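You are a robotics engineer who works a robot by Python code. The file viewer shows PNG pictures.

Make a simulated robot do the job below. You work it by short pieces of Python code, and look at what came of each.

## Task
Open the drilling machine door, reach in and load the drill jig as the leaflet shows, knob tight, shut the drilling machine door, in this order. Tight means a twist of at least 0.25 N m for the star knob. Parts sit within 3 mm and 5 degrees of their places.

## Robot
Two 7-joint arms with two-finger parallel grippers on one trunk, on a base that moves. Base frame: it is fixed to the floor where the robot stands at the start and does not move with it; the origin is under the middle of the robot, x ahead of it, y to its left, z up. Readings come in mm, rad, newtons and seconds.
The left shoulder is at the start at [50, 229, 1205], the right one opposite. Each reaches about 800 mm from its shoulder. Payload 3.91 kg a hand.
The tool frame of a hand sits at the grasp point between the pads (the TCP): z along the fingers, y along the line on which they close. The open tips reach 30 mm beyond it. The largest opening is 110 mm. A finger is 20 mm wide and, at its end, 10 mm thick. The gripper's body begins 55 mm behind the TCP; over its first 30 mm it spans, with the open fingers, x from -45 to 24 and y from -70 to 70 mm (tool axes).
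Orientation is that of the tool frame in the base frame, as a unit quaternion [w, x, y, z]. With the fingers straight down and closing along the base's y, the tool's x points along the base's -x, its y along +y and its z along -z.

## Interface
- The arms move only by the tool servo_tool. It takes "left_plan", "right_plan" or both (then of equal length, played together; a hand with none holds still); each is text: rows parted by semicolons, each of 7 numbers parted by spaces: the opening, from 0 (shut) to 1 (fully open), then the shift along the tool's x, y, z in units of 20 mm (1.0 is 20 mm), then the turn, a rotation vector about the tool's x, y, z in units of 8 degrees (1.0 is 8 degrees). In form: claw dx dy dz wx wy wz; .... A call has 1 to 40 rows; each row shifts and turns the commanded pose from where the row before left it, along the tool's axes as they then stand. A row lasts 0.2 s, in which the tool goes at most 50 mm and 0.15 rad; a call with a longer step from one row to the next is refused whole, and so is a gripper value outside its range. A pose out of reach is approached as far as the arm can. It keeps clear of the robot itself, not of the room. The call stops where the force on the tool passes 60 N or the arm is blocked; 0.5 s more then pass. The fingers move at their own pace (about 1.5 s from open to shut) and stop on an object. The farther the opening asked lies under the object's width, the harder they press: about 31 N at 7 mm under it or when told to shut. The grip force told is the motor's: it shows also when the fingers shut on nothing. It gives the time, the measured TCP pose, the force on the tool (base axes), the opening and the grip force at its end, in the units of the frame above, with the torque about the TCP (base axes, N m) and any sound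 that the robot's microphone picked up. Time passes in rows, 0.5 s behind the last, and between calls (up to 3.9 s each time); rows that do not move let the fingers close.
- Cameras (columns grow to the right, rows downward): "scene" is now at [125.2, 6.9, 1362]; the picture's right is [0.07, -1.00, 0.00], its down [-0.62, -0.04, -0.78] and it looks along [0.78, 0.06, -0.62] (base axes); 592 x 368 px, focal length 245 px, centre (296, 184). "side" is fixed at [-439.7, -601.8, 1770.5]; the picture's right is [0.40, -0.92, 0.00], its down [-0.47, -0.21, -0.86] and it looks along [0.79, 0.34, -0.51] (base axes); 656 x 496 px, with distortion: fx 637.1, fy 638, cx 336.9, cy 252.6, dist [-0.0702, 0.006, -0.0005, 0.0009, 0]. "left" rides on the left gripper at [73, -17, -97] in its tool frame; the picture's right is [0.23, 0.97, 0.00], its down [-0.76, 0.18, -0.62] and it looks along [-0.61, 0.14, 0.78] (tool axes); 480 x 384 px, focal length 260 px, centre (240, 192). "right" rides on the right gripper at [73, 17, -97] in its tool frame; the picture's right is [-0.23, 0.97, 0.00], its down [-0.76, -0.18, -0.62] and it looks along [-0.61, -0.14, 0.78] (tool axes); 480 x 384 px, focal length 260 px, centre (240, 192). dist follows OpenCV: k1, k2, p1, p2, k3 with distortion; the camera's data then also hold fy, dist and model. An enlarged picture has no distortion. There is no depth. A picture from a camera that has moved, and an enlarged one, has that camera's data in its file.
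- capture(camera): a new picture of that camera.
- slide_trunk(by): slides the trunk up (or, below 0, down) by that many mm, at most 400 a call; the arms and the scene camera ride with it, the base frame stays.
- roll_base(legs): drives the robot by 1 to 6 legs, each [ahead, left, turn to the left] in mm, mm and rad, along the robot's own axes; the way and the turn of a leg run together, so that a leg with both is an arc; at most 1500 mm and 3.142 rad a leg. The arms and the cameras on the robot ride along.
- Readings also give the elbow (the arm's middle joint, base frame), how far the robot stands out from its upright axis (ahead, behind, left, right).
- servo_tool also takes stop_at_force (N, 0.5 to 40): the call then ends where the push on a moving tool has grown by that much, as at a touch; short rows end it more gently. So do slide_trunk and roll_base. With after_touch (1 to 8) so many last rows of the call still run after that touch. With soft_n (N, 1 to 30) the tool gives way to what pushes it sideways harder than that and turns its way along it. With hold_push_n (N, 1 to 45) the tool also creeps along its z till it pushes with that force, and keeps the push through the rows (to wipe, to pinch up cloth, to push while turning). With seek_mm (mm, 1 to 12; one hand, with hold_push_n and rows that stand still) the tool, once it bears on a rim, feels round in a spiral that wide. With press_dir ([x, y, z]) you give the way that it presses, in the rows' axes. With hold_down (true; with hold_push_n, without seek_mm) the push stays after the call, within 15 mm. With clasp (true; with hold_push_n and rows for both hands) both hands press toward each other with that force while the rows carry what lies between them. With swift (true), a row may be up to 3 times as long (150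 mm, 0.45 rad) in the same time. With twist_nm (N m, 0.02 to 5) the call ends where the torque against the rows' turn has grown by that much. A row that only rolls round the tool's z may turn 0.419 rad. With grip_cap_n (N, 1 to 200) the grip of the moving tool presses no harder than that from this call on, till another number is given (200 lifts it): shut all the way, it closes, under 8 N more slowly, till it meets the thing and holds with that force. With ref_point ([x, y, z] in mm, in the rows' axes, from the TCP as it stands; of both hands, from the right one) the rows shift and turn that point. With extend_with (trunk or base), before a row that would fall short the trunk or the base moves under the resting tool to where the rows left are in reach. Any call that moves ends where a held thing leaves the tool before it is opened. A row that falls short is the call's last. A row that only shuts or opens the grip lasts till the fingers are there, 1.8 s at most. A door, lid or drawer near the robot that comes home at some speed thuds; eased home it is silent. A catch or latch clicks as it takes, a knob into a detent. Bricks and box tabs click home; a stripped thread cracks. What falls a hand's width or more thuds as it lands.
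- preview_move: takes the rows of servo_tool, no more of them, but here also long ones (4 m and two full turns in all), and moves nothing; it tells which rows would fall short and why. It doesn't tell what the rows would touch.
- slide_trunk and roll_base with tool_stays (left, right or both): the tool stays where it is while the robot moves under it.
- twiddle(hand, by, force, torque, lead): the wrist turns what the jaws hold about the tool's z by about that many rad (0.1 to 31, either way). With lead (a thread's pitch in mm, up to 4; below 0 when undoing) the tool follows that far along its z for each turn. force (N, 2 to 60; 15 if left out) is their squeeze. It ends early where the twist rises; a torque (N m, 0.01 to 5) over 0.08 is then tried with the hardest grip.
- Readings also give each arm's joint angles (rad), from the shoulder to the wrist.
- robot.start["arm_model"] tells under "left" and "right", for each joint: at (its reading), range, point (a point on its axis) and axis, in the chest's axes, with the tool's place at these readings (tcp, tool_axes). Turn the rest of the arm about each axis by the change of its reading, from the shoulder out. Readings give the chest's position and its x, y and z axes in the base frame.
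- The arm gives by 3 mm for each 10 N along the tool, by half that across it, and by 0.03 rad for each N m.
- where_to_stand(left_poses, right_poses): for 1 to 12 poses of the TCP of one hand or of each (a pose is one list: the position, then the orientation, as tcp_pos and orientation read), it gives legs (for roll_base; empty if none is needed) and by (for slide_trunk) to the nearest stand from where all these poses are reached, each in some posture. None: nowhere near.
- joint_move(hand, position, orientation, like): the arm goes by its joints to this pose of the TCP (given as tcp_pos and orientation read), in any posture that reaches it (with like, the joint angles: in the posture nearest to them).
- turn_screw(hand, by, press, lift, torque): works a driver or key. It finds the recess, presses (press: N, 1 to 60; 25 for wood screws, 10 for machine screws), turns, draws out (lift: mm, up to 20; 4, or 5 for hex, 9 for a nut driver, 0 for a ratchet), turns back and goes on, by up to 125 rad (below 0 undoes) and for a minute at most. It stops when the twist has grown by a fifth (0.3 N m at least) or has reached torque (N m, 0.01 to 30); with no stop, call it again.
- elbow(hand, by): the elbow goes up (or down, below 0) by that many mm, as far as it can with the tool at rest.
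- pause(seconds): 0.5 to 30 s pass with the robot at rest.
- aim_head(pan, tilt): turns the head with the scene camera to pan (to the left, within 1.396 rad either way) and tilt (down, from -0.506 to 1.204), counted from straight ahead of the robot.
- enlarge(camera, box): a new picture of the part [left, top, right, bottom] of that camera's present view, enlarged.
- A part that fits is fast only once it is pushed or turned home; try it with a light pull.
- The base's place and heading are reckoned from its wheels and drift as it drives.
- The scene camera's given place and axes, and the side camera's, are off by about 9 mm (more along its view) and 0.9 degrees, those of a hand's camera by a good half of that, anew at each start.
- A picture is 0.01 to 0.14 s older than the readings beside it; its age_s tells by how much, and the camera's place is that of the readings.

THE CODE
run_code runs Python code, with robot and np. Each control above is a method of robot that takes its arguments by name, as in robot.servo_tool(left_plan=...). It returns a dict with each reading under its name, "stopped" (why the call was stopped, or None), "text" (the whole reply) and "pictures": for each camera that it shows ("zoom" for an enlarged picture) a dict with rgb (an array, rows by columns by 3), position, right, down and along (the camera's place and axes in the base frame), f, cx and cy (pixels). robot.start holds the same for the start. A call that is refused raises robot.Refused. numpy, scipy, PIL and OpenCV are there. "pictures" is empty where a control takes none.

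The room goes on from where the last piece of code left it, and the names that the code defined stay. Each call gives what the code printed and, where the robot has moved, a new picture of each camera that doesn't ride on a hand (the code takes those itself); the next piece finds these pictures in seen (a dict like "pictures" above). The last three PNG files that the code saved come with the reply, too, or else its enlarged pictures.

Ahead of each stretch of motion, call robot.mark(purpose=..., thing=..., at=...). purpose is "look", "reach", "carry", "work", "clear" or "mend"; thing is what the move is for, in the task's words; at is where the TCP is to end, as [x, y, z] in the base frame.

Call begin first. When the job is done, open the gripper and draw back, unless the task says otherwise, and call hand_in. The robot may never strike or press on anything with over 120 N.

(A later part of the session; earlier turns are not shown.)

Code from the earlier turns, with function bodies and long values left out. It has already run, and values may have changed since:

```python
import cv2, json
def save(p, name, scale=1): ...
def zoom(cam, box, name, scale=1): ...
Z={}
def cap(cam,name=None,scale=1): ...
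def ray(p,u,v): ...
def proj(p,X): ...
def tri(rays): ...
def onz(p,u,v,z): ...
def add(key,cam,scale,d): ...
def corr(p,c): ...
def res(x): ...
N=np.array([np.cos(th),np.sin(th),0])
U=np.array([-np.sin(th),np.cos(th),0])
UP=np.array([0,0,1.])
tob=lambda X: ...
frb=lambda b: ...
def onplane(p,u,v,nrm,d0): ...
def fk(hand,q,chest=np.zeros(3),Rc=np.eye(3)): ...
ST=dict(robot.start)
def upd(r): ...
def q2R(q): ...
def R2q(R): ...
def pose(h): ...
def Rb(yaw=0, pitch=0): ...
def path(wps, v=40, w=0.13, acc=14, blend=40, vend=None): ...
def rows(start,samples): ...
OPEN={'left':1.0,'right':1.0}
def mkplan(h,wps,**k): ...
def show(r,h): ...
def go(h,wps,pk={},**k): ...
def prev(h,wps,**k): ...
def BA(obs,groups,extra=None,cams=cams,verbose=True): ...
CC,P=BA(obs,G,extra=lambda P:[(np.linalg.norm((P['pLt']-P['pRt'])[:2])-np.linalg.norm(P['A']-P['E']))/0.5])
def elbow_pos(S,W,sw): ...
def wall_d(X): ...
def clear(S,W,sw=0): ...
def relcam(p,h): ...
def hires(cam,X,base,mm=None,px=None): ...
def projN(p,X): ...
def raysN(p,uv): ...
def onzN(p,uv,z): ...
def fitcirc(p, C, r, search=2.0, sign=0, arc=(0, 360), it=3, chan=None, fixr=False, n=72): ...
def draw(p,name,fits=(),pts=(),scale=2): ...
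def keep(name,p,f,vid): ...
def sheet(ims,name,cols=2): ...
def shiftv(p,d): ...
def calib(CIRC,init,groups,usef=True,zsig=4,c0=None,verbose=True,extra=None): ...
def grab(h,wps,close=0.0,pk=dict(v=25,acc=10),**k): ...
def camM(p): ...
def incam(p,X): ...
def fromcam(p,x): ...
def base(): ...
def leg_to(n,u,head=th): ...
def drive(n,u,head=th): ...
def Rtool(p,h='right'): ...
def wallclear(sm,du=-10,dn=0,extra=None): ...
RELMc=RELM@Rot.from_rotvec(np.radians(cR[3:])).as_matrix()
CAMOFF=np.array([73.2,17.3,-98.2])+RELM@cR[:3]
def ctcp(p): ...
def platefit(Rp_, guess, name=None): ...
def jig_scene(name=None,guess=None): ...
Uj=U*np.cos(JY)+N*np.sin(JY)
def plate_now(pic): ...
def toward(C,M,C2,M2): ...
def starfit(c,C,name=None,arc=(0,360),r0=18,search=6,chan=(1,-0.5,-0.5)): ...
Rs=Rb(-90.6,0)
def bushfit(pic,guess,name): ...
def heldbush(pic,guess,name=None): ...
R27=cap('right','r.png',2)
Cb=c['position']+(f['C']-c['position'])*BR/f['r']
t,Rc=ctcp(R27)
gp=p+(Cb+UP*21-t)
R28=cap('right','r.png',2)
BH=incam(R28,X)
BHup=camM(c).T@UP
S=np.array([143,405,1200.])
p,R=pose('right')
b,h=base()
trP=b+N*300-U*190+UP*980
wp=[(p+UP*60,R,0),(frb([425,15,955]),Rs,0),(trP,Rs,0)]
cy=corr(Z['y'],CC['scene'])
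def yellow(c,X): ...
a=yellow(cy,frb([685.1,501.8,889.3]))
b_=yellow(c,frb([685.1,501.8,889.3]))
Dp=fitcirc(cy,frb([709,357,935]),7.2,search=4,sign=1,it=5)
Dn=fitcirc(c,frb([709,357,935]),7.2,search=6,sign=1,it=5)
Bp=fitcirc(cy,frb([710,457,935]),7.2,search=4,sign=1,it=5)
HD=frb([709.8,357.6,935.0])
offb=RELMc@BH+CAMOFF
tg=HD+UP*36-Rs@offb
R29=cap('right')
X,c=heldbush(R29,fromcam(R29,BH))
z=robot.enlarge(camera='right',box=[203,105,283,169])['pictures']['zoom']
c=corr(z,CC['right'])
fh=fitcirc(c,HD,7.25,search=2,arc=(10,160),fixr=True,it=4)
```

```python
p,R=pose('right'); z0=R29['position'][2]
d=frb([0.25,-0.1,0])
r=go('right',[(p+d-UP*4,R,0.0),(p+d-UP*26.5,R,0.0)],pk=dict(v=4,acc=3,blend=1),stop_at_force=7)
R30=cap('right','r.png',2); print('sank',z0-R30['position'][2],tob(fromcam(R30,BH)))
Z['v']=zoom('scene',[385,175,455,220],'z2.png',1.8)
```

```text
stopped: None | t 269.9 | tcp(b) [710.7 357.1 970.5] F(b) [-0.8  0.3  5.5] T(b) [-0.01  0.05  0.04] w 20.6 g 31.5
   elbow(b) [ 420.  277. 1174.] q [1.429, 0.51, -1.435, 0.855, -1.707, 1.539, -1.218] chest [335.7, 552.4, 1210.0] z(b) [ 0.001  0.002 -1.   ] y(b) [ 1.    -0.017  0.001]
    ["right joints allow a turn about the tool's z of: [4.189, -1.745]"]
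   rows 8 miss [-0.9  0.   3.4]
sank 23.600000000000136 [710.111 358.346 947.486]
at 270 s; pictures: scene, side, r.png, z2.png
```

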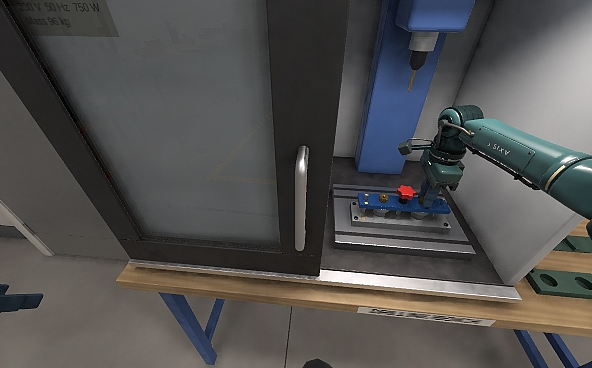

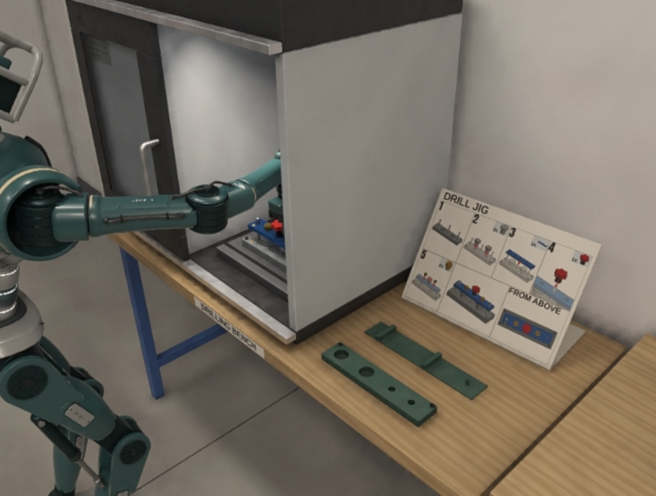

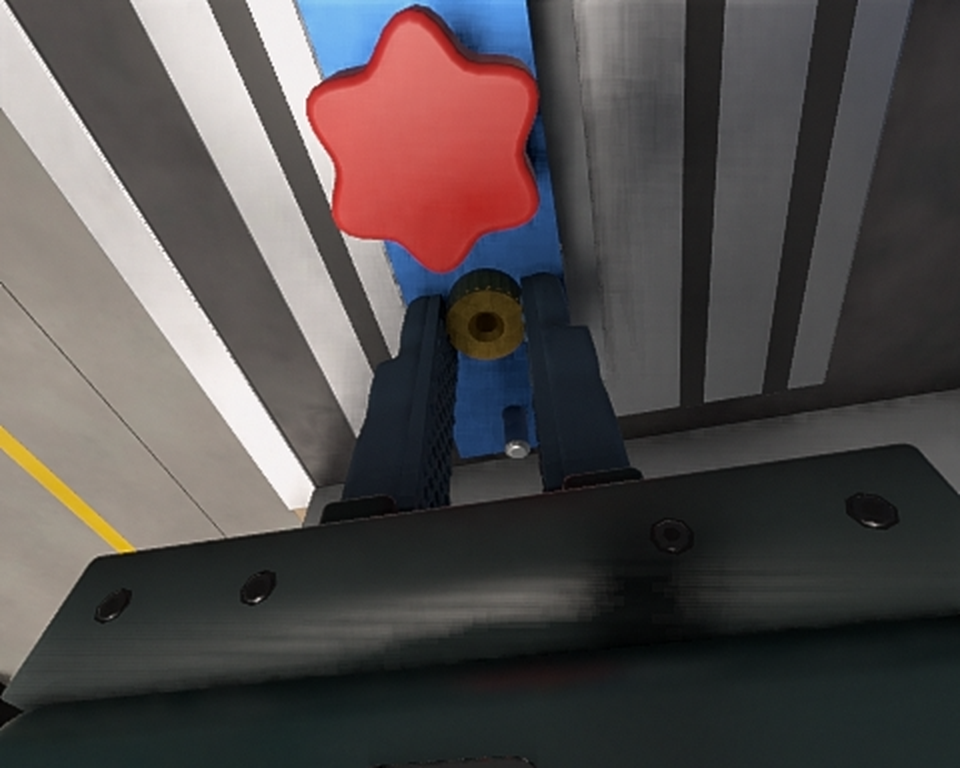

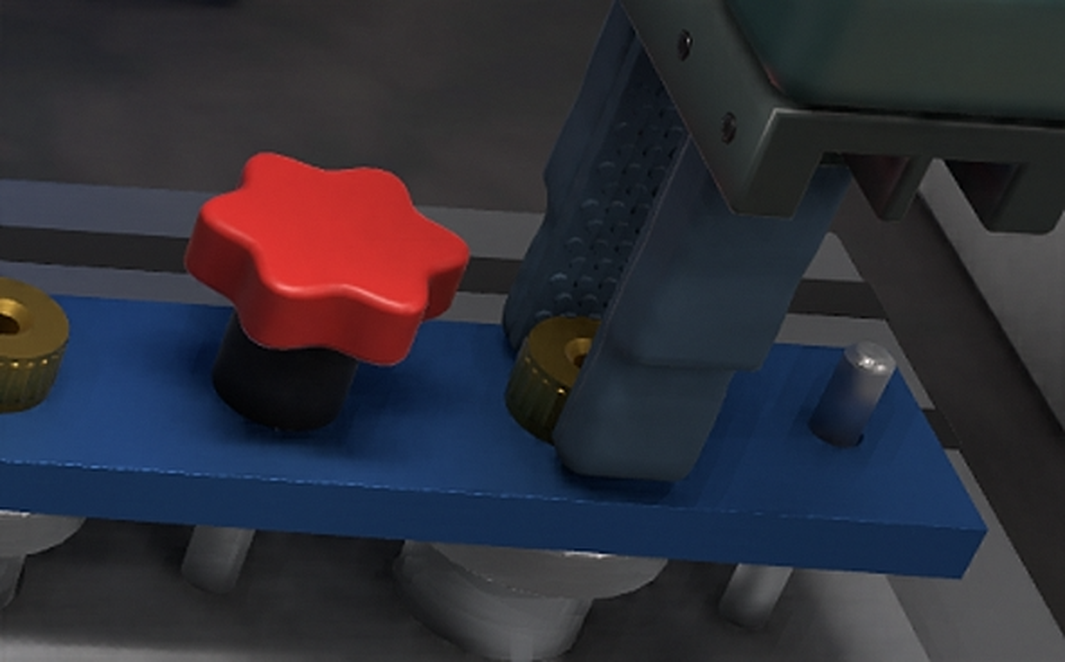

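```python
p,R=pose('right')
tr=frb([480,440,1060])
robot.mark(purpose='clear',thing='second drill bush',at=list(tr-N*105))
sm=[(p,R,0.33)]+path([(p,R,0.33),(p+UP*55,R,0.34),(frb([620,372,1035]),Rb(-80,0),0.42),(tr,Rb(-50,10),0.55)],blend=35)
pl=rows((p,R),sm); print(robot.preview_move(right_plan=pl)['text'])
r=upd(robot.servo_tool(right_plan=pl)); OPEN['right']=0.55; show(r,'right')
r=drive(-10,625)
Z['fin']=zoom('scene',[325,150,445,225],'z1.png',2)
Z['w']=zoom('side',[240,200,300,260],'z3.png',1.3)
```

```text
every row is in reach
stopped: None | t 273.4 | tcp(b) [ 478.   439.3 1057.5] F(b) [-0.9  0.1 -0.5] T(b) [ 0.02 -0.01 -0.03] w 60.5 g 0.1
   elbow(b) [ 355.  184. 1202.] q [1.525, 0.88, -1.395, 2.169, -1.665, 1.799, -1.014] chest [336.1, 551.9, 1209.9] z(b) [ 0.114 -0.133 -0.985] y(b) [0.76 0.65 0.  ]
    ["right joints allow a turn about the tool's z of: [4.014, -1.92]"]
leg [-104.931  -16.899   -0.   ] base(b) [-13.1 623.2   0. ] heading off 0.14 [437.0, 295.0, 544.0, 518.0]
stopped: None | t 274.9 | tcp(b) [ 374.2  422.7 1057.8] F(b) [-1.   0.5 -0.4] T(b) [0. 0. 0.] w 60.5 g 0.1
   elbow(b) [ 251.  165. 1205.] q [1.525, 0.88, -1.395, 2.168, -1.663, 1.798, -1.014] chest [232.5, 578.2, 1209.4] z(b) [ 0.112 -0.133 -0.985] y(b) [ 0.761  0.649 -0.001]
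at 275 s; pictures: scene, side, z1.png, z3.png
```

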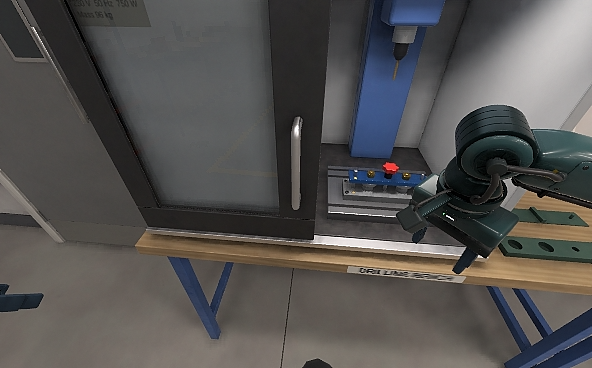

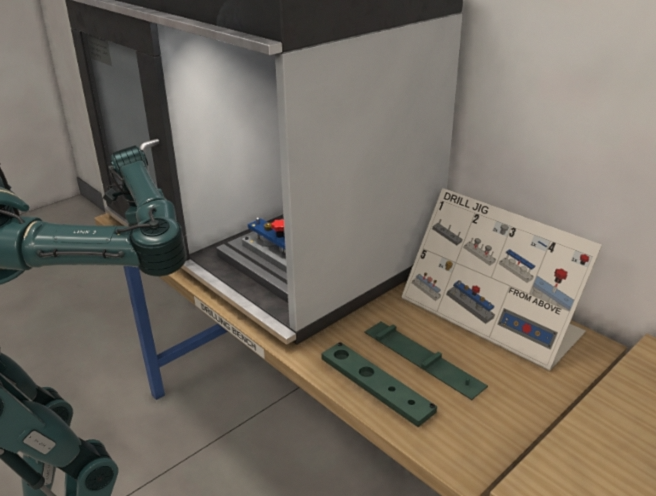

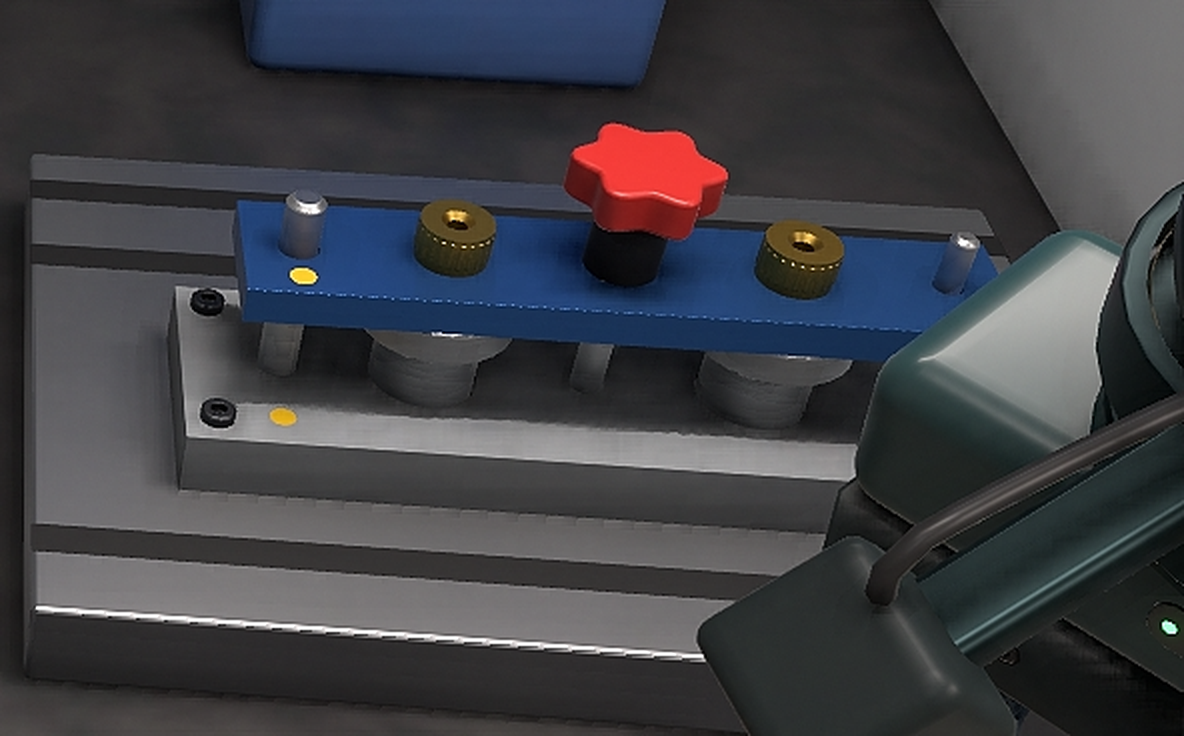

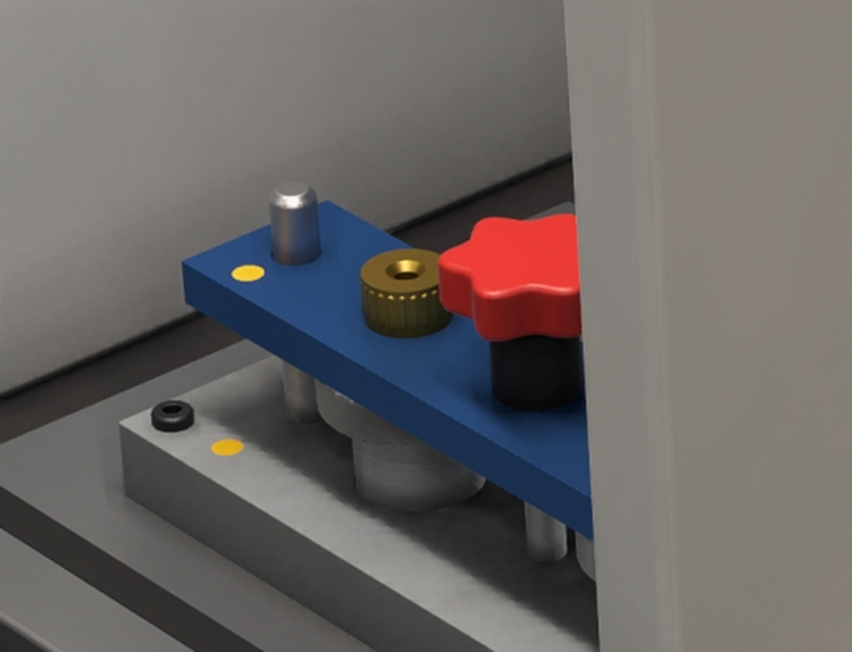

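```python
z=zoom('scene',[250,105,345,220],'z1.png',2); c=corr(z,CC['scene']); Z['hd']=z
g=z['rgb'].astype(float).mean(2)
for v in (140,200,260):
    row=g[v,270:330]; idx=np.where(row>(row.max()*0.45+np.median(g[v,320:345])*0.55))[0]+270
    print(v,idx.min(),idx.max(),tob(onplane(c,(idx.min()+idx.max()+1)/2,v,N,493)).round(1))
Rd2=Rb(-0.6,65); hc=frb([491,660,1097]); pre=hc-Rd2[:,2]*80
wp=[(pre,Rd2,0.55),(hc,Rd2,0.4),(hc-Uj*442,Rd2,0.0)]
prev('right',wp,blend=5)
```

```text
140 276 304 [ 493.   660.8 1144.1]
200 277 303 [ 493.   660.8 1103.4]
260 277 302 [ 493.   661.1 1057.8]
26 every row is in reach
at 275 s; pictures: scene, side, z1.png
```

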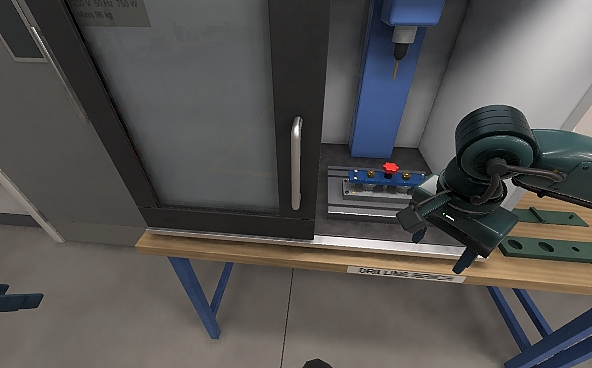

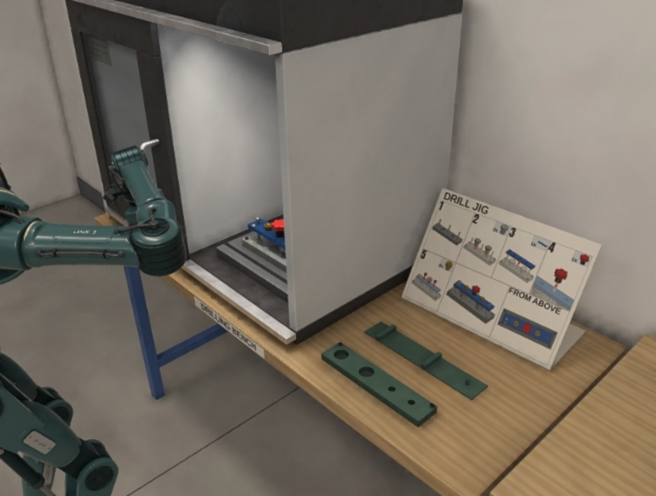

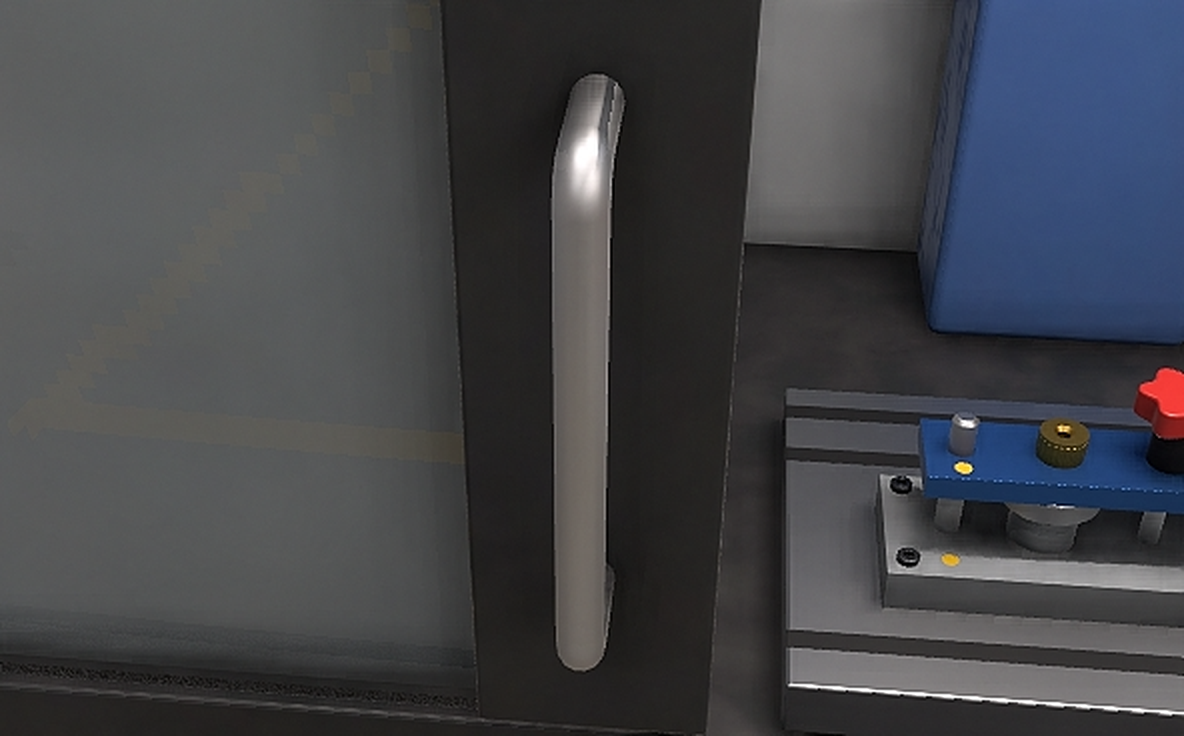

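```python
hc=frb([490,660.8,1097]); pre=hc-Rd2[:,2]*75
robot.mark(purpose='reach',thing='drilling machine door handle',at=list(hc))
r=go('right',[(pre,Rd2,0.55)])
R31=cap('right'); c=corr(R31,CC['right'])
draw(c,'r.png',pts=[frb([493,660.8,z_]) for z_ in(1030,1060,1100,1140,1178)])
```

```text
stopped: None | t 277.8 | tcp(b) [ 421.2  661.6 1128.1] F(b) [-1.7 -0.7  0.8] T(b) [-0.01  0.01  0.03] w 60.5 g 0.1
   elbow(b) [ 329.  397. 1313.] q [1.932, 0.058, -1.833, 2.082, -2.377, 1.731, -1.068] chest [232.6, 578.4, 1209.2] z(b) [ 0.908 -0.015 -0.419] y(b) [ 0.016  1.    -0.001]
    ["right joints allow a turn about the tool's z of: [4.538, -2.269]"]
   rows 13 miss [-0.8  0.1 -0.6]
at 278 s; pictures: scene, side, r.png
```

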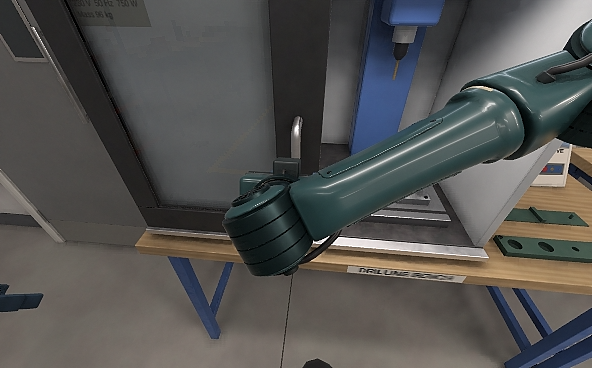

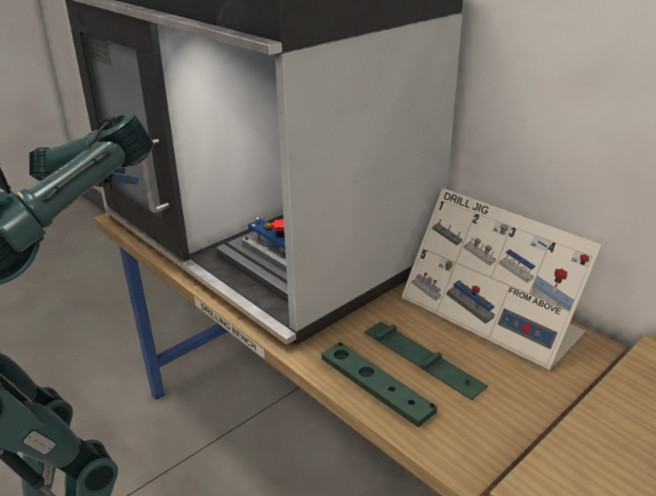

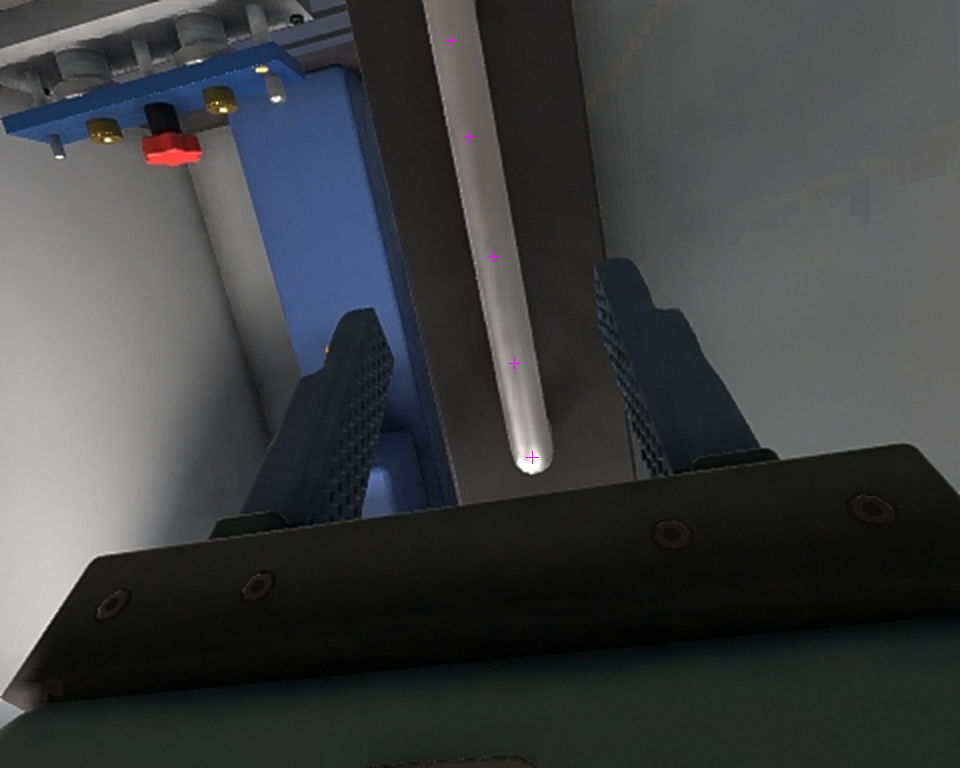

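```python
hc=frb([490,661.8,1097])
r=grab('right',[(hc,Rd2,0.4)],pk=dict(v=30))
assert 12<ST['right_width']<20
p,R=pose('right'); H_open2=p.copy()
Ud=U*np.cos(np.radians(0.5))+N*np.sin(np.radians(0.5))
robot.mark(purpose='work',thing='drilling machine door',at=list(p-Ud*441))
r=go('right',[(p-Ud*422,R,0.0)],pk=dict(v=25,acc=6),soft_n=8)
```

```text
stopped: None | t 280.1 | tcp(b) [ 491.1  663.3 1096.6] F(b) [ 0.1  2.8 -0.9] T(b) [ 0.01 -0.01  0.  ] w 15.5 g 31.1
   elbow(b) [ 337.  383. 1295.] q [1.868, 0.089, -1.937, 1.89, -2.491, 1.513, -1.147] chest [232.7, 578.6, 1209.2] z(b) [ 0.902  0.002 -0.431] y(b) [-0.001  1.     0.003]
    ["right joints allow a turn about the tool's z of: [4.538, -2.269]"]
   miss [ 1.1  1.5 -0.4]
stopped: None | t 284.7 | tcp(b) [ 484.9  242.2 1097.4] F(b) [ 0.3  4.5 -0.5] T(b) [-0.08  0.08  0.21] w 15.5 g 30.6
   elbow(b) [  60.   84. 1211.] q [2.15, 1.566, -2.262, 2.185, -2.599, 0.686, -2.002] chest [232.9, 578.6, 1209.2] z(b) [ 0.902  0.006 -0.431] y(b) [-0.005  1.     0.002]
    ["right joints allow a turn about the tool's z of: [4.887, -0.873]"]
   rows 21 miss [-2.5  0.9  0.8]
at 285 s; pictures: scene, side
```

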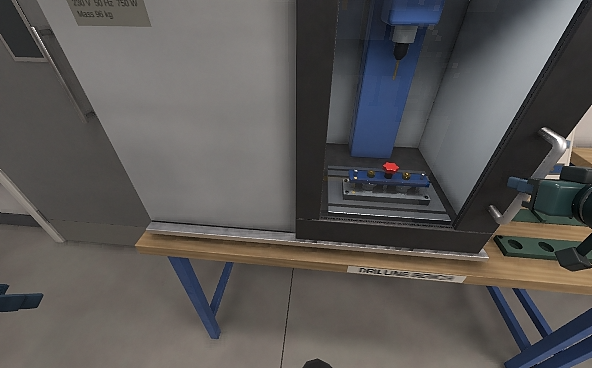

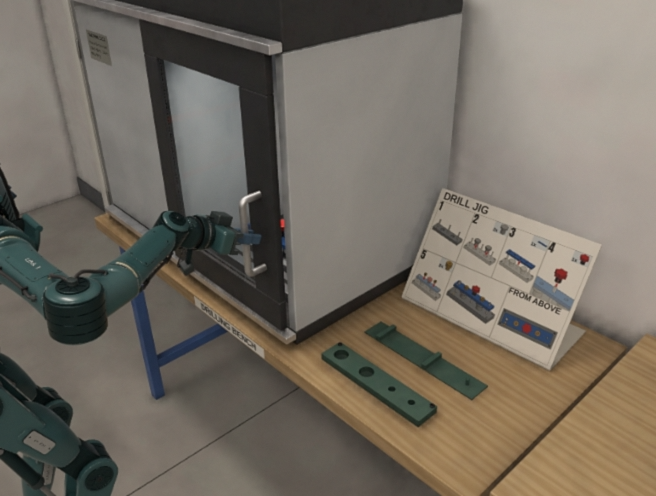

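```python
p,R=pose('right')
r=go('right',[(p-Ud*28,R,0.0)],pk=dict(v=3,acc=3),stop_at_force=12)
print('travel',(H_open2-pose('right')[0])@Ud)
Z['d3']=zoom('side',[200,180,320,320],'z2.png',1.5)
```

```text
stopped: stopped in row 10 (right hand): the force on the tool changed by as much as was asked; the commanded pose now lies on the row's line, as far along as the tool got | t 287.4 | tcp(b) [ 485.8  222.8 1096.1] F(b) [0.6 5.6 0.4] T(b) [-0.08 -0.21  0.08] w 15.5 g 31.1
   elbow(b) [  48.   83. 1201.] q [2.133, 1.609, -2.229, 2.147, -2.532, 0.641, -2.105] chest [232.8, 578.7, 1209.3] z(b) [ 0.902  0.006 -0.431] y(b) [-0.005  1.     0.002]
    ["right joints allow a turn about the tool's z of: [5.061, -0.873]", 'heard: thud', "stopped in row 10 (right hand): the force on the tool changed by as much as was asked; the commanded pose now lies on the row's line, as far along as the tool got"]
   rows 10 miss [ 1.1  8.6 -1.3]
travel 440.52061920672764
at 287 s; pictures: scene, side, z2.png
```

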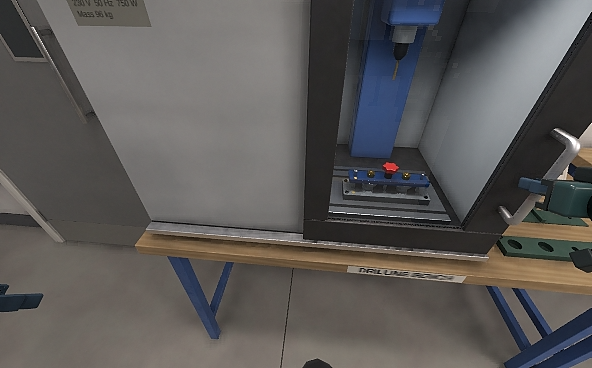

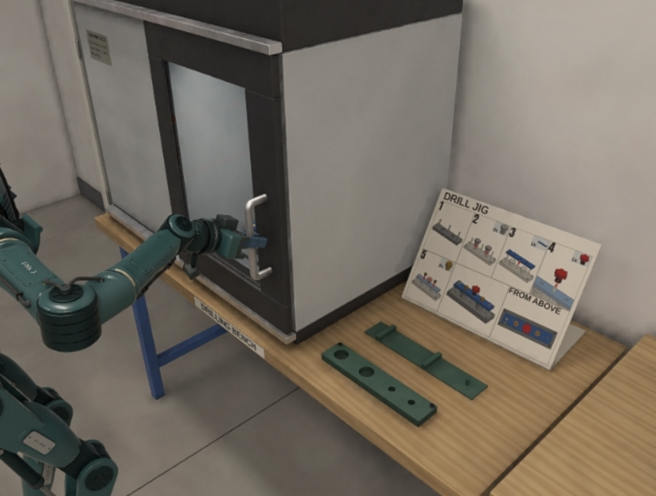

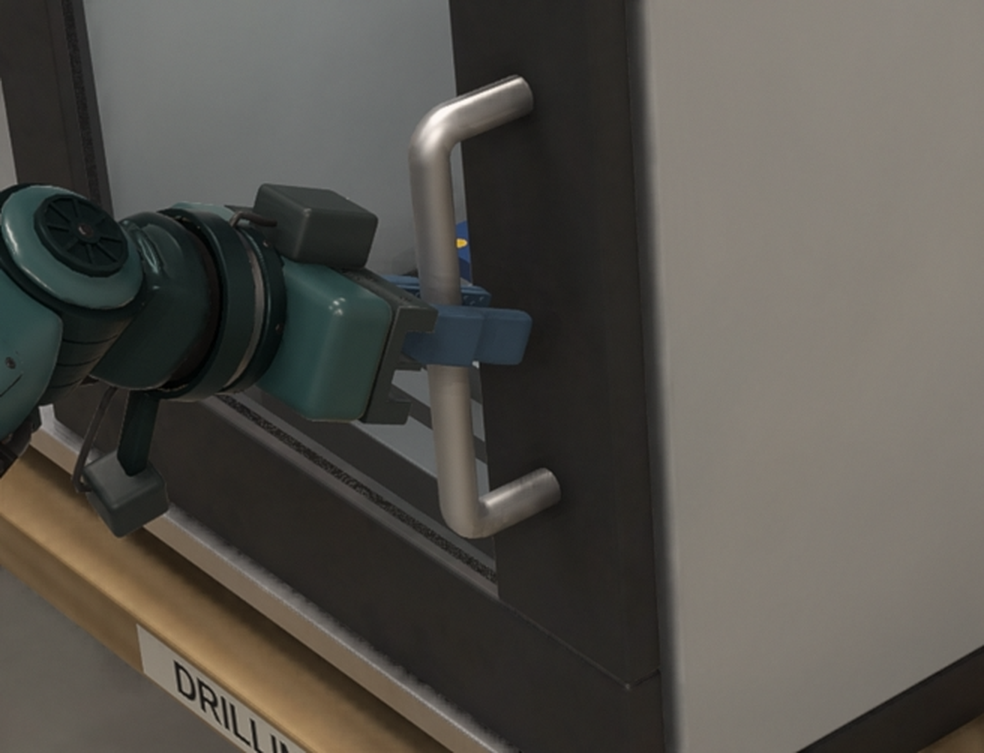

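```python
p,R=pose('right')
end=frb([375,190,1075])
robot.mark(purpose='clear',thing='drilling machine door handle',at=list(end))
sm=[(p,R,0.45)]+path([(p,R,0.45),(p-R[:,2]*70,R,0.55),(end,Rb(0,45),0.7)],blend=30)
pl=rows((p,R),sm); print(robot.preview_move(right_plan=pl)['text'])
r=upd(robot.servo_tool(right_plan=pl)); OPEN['right']=0.7; show(r,'right')
Z['fin2']=zoom('scene',[330,150,450,225],'z1.png',2)
Z['d4']=zoom('side',[200,180,320,320],'z2.png',1.5)
a=Z['d2']['rgb'].astype(np.float32).mean(2)[290:480,280:460]; b=Z['d4']['rgb'].astype(np.float32).mean(2)[290:480,280:460]
print('door shift against the start, px',cv2.phaseCorrelate(a,b))
```

```text
every row is in reach
stopped: None | t 290.8 | tcp(b) [ 373.9  190.4 1074.1] F(b) [ 0.8 -0.9 -0.6] T(b) [ 0.01 -0.02  0.  ] w 76.5 g 0.1
   elbow(b) [ -44.   96. 1162.] q [2.005, 1.929, -1.899, 2.304, -1.965, 1.014, -2.662] chest [231.4, 578.2, 1206.4] z(b) [ 0.708 -0.013 -0.706] y(b) [ 0.015  1.    -0.004]
    ["right joints allow a turn about the tool's z of: [5.934, -0.349]"]
door shift against the start, px ((0.02853783639916685, 0.018154518919629936), 0.8114005119712264)
at 291 s; pictures: scene, side, z1.png, z2.png
```

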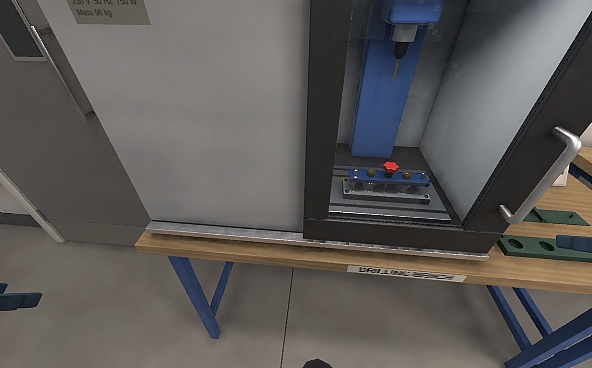

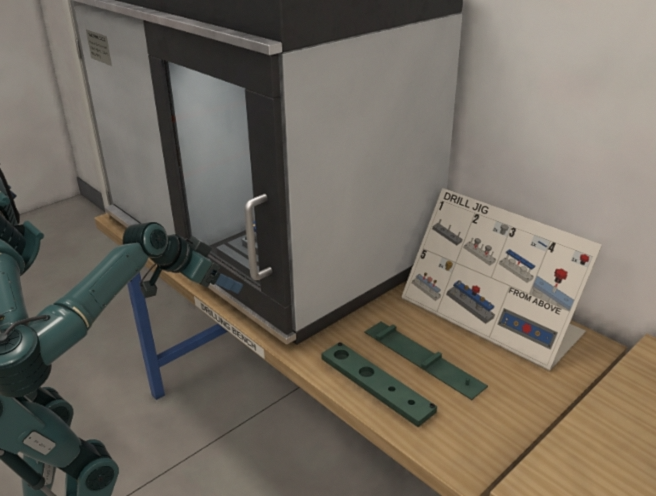

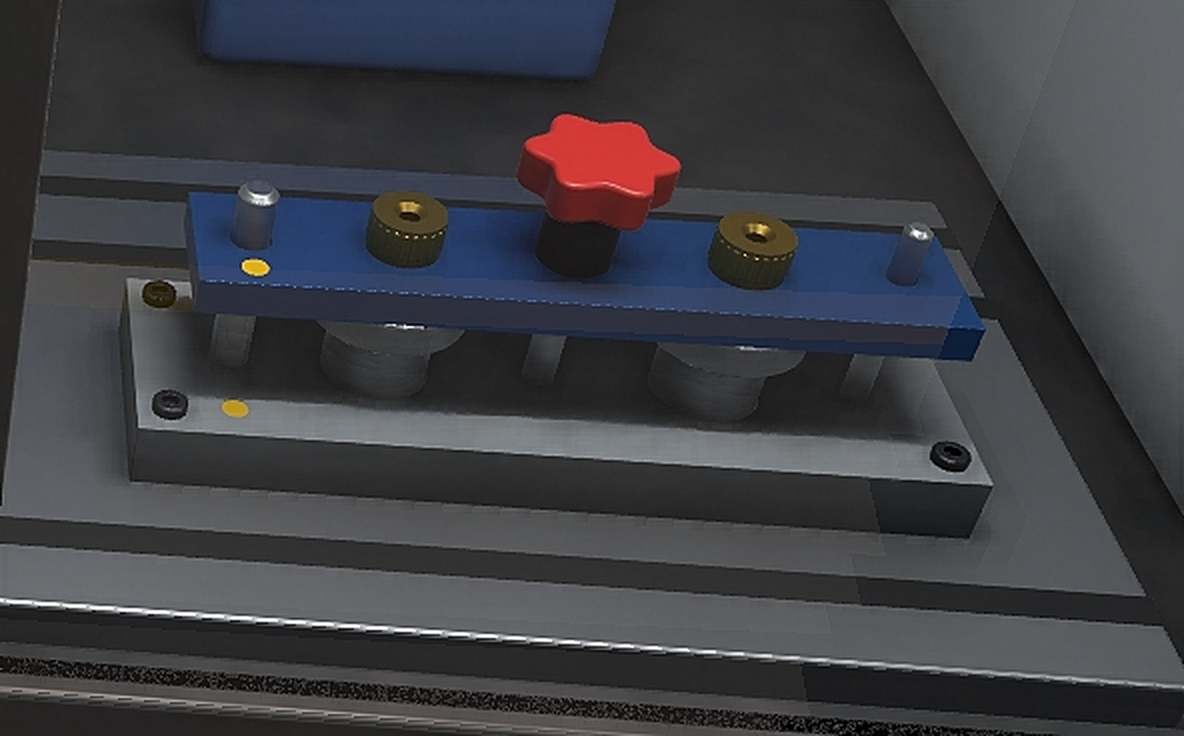

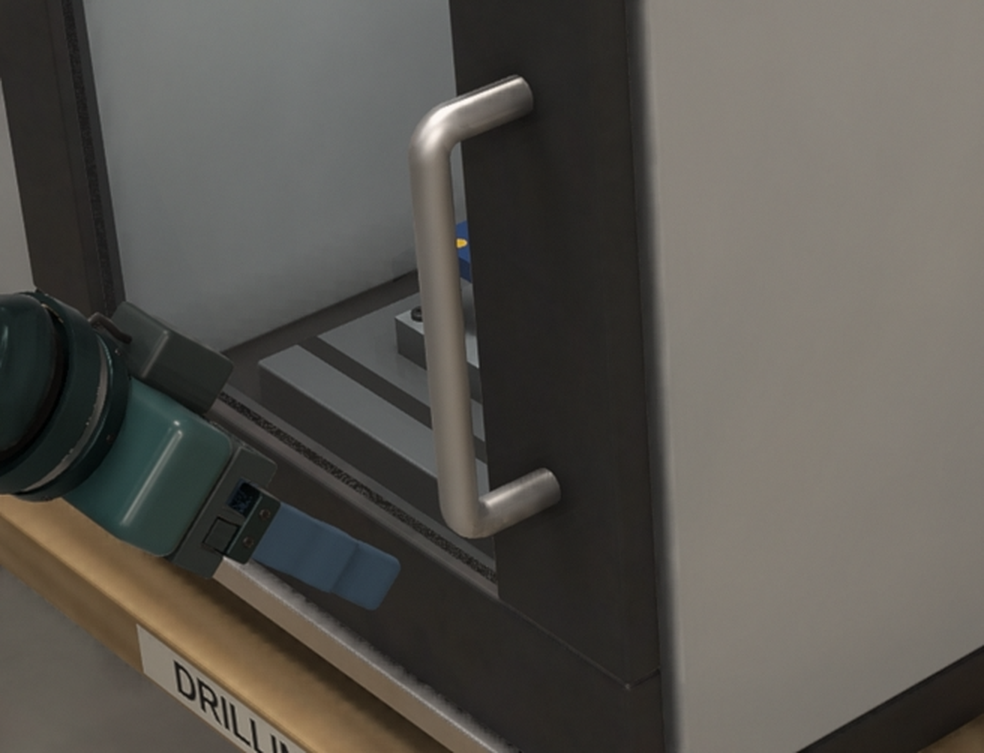

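Request:
hand_in()

```text
Handed in.
```

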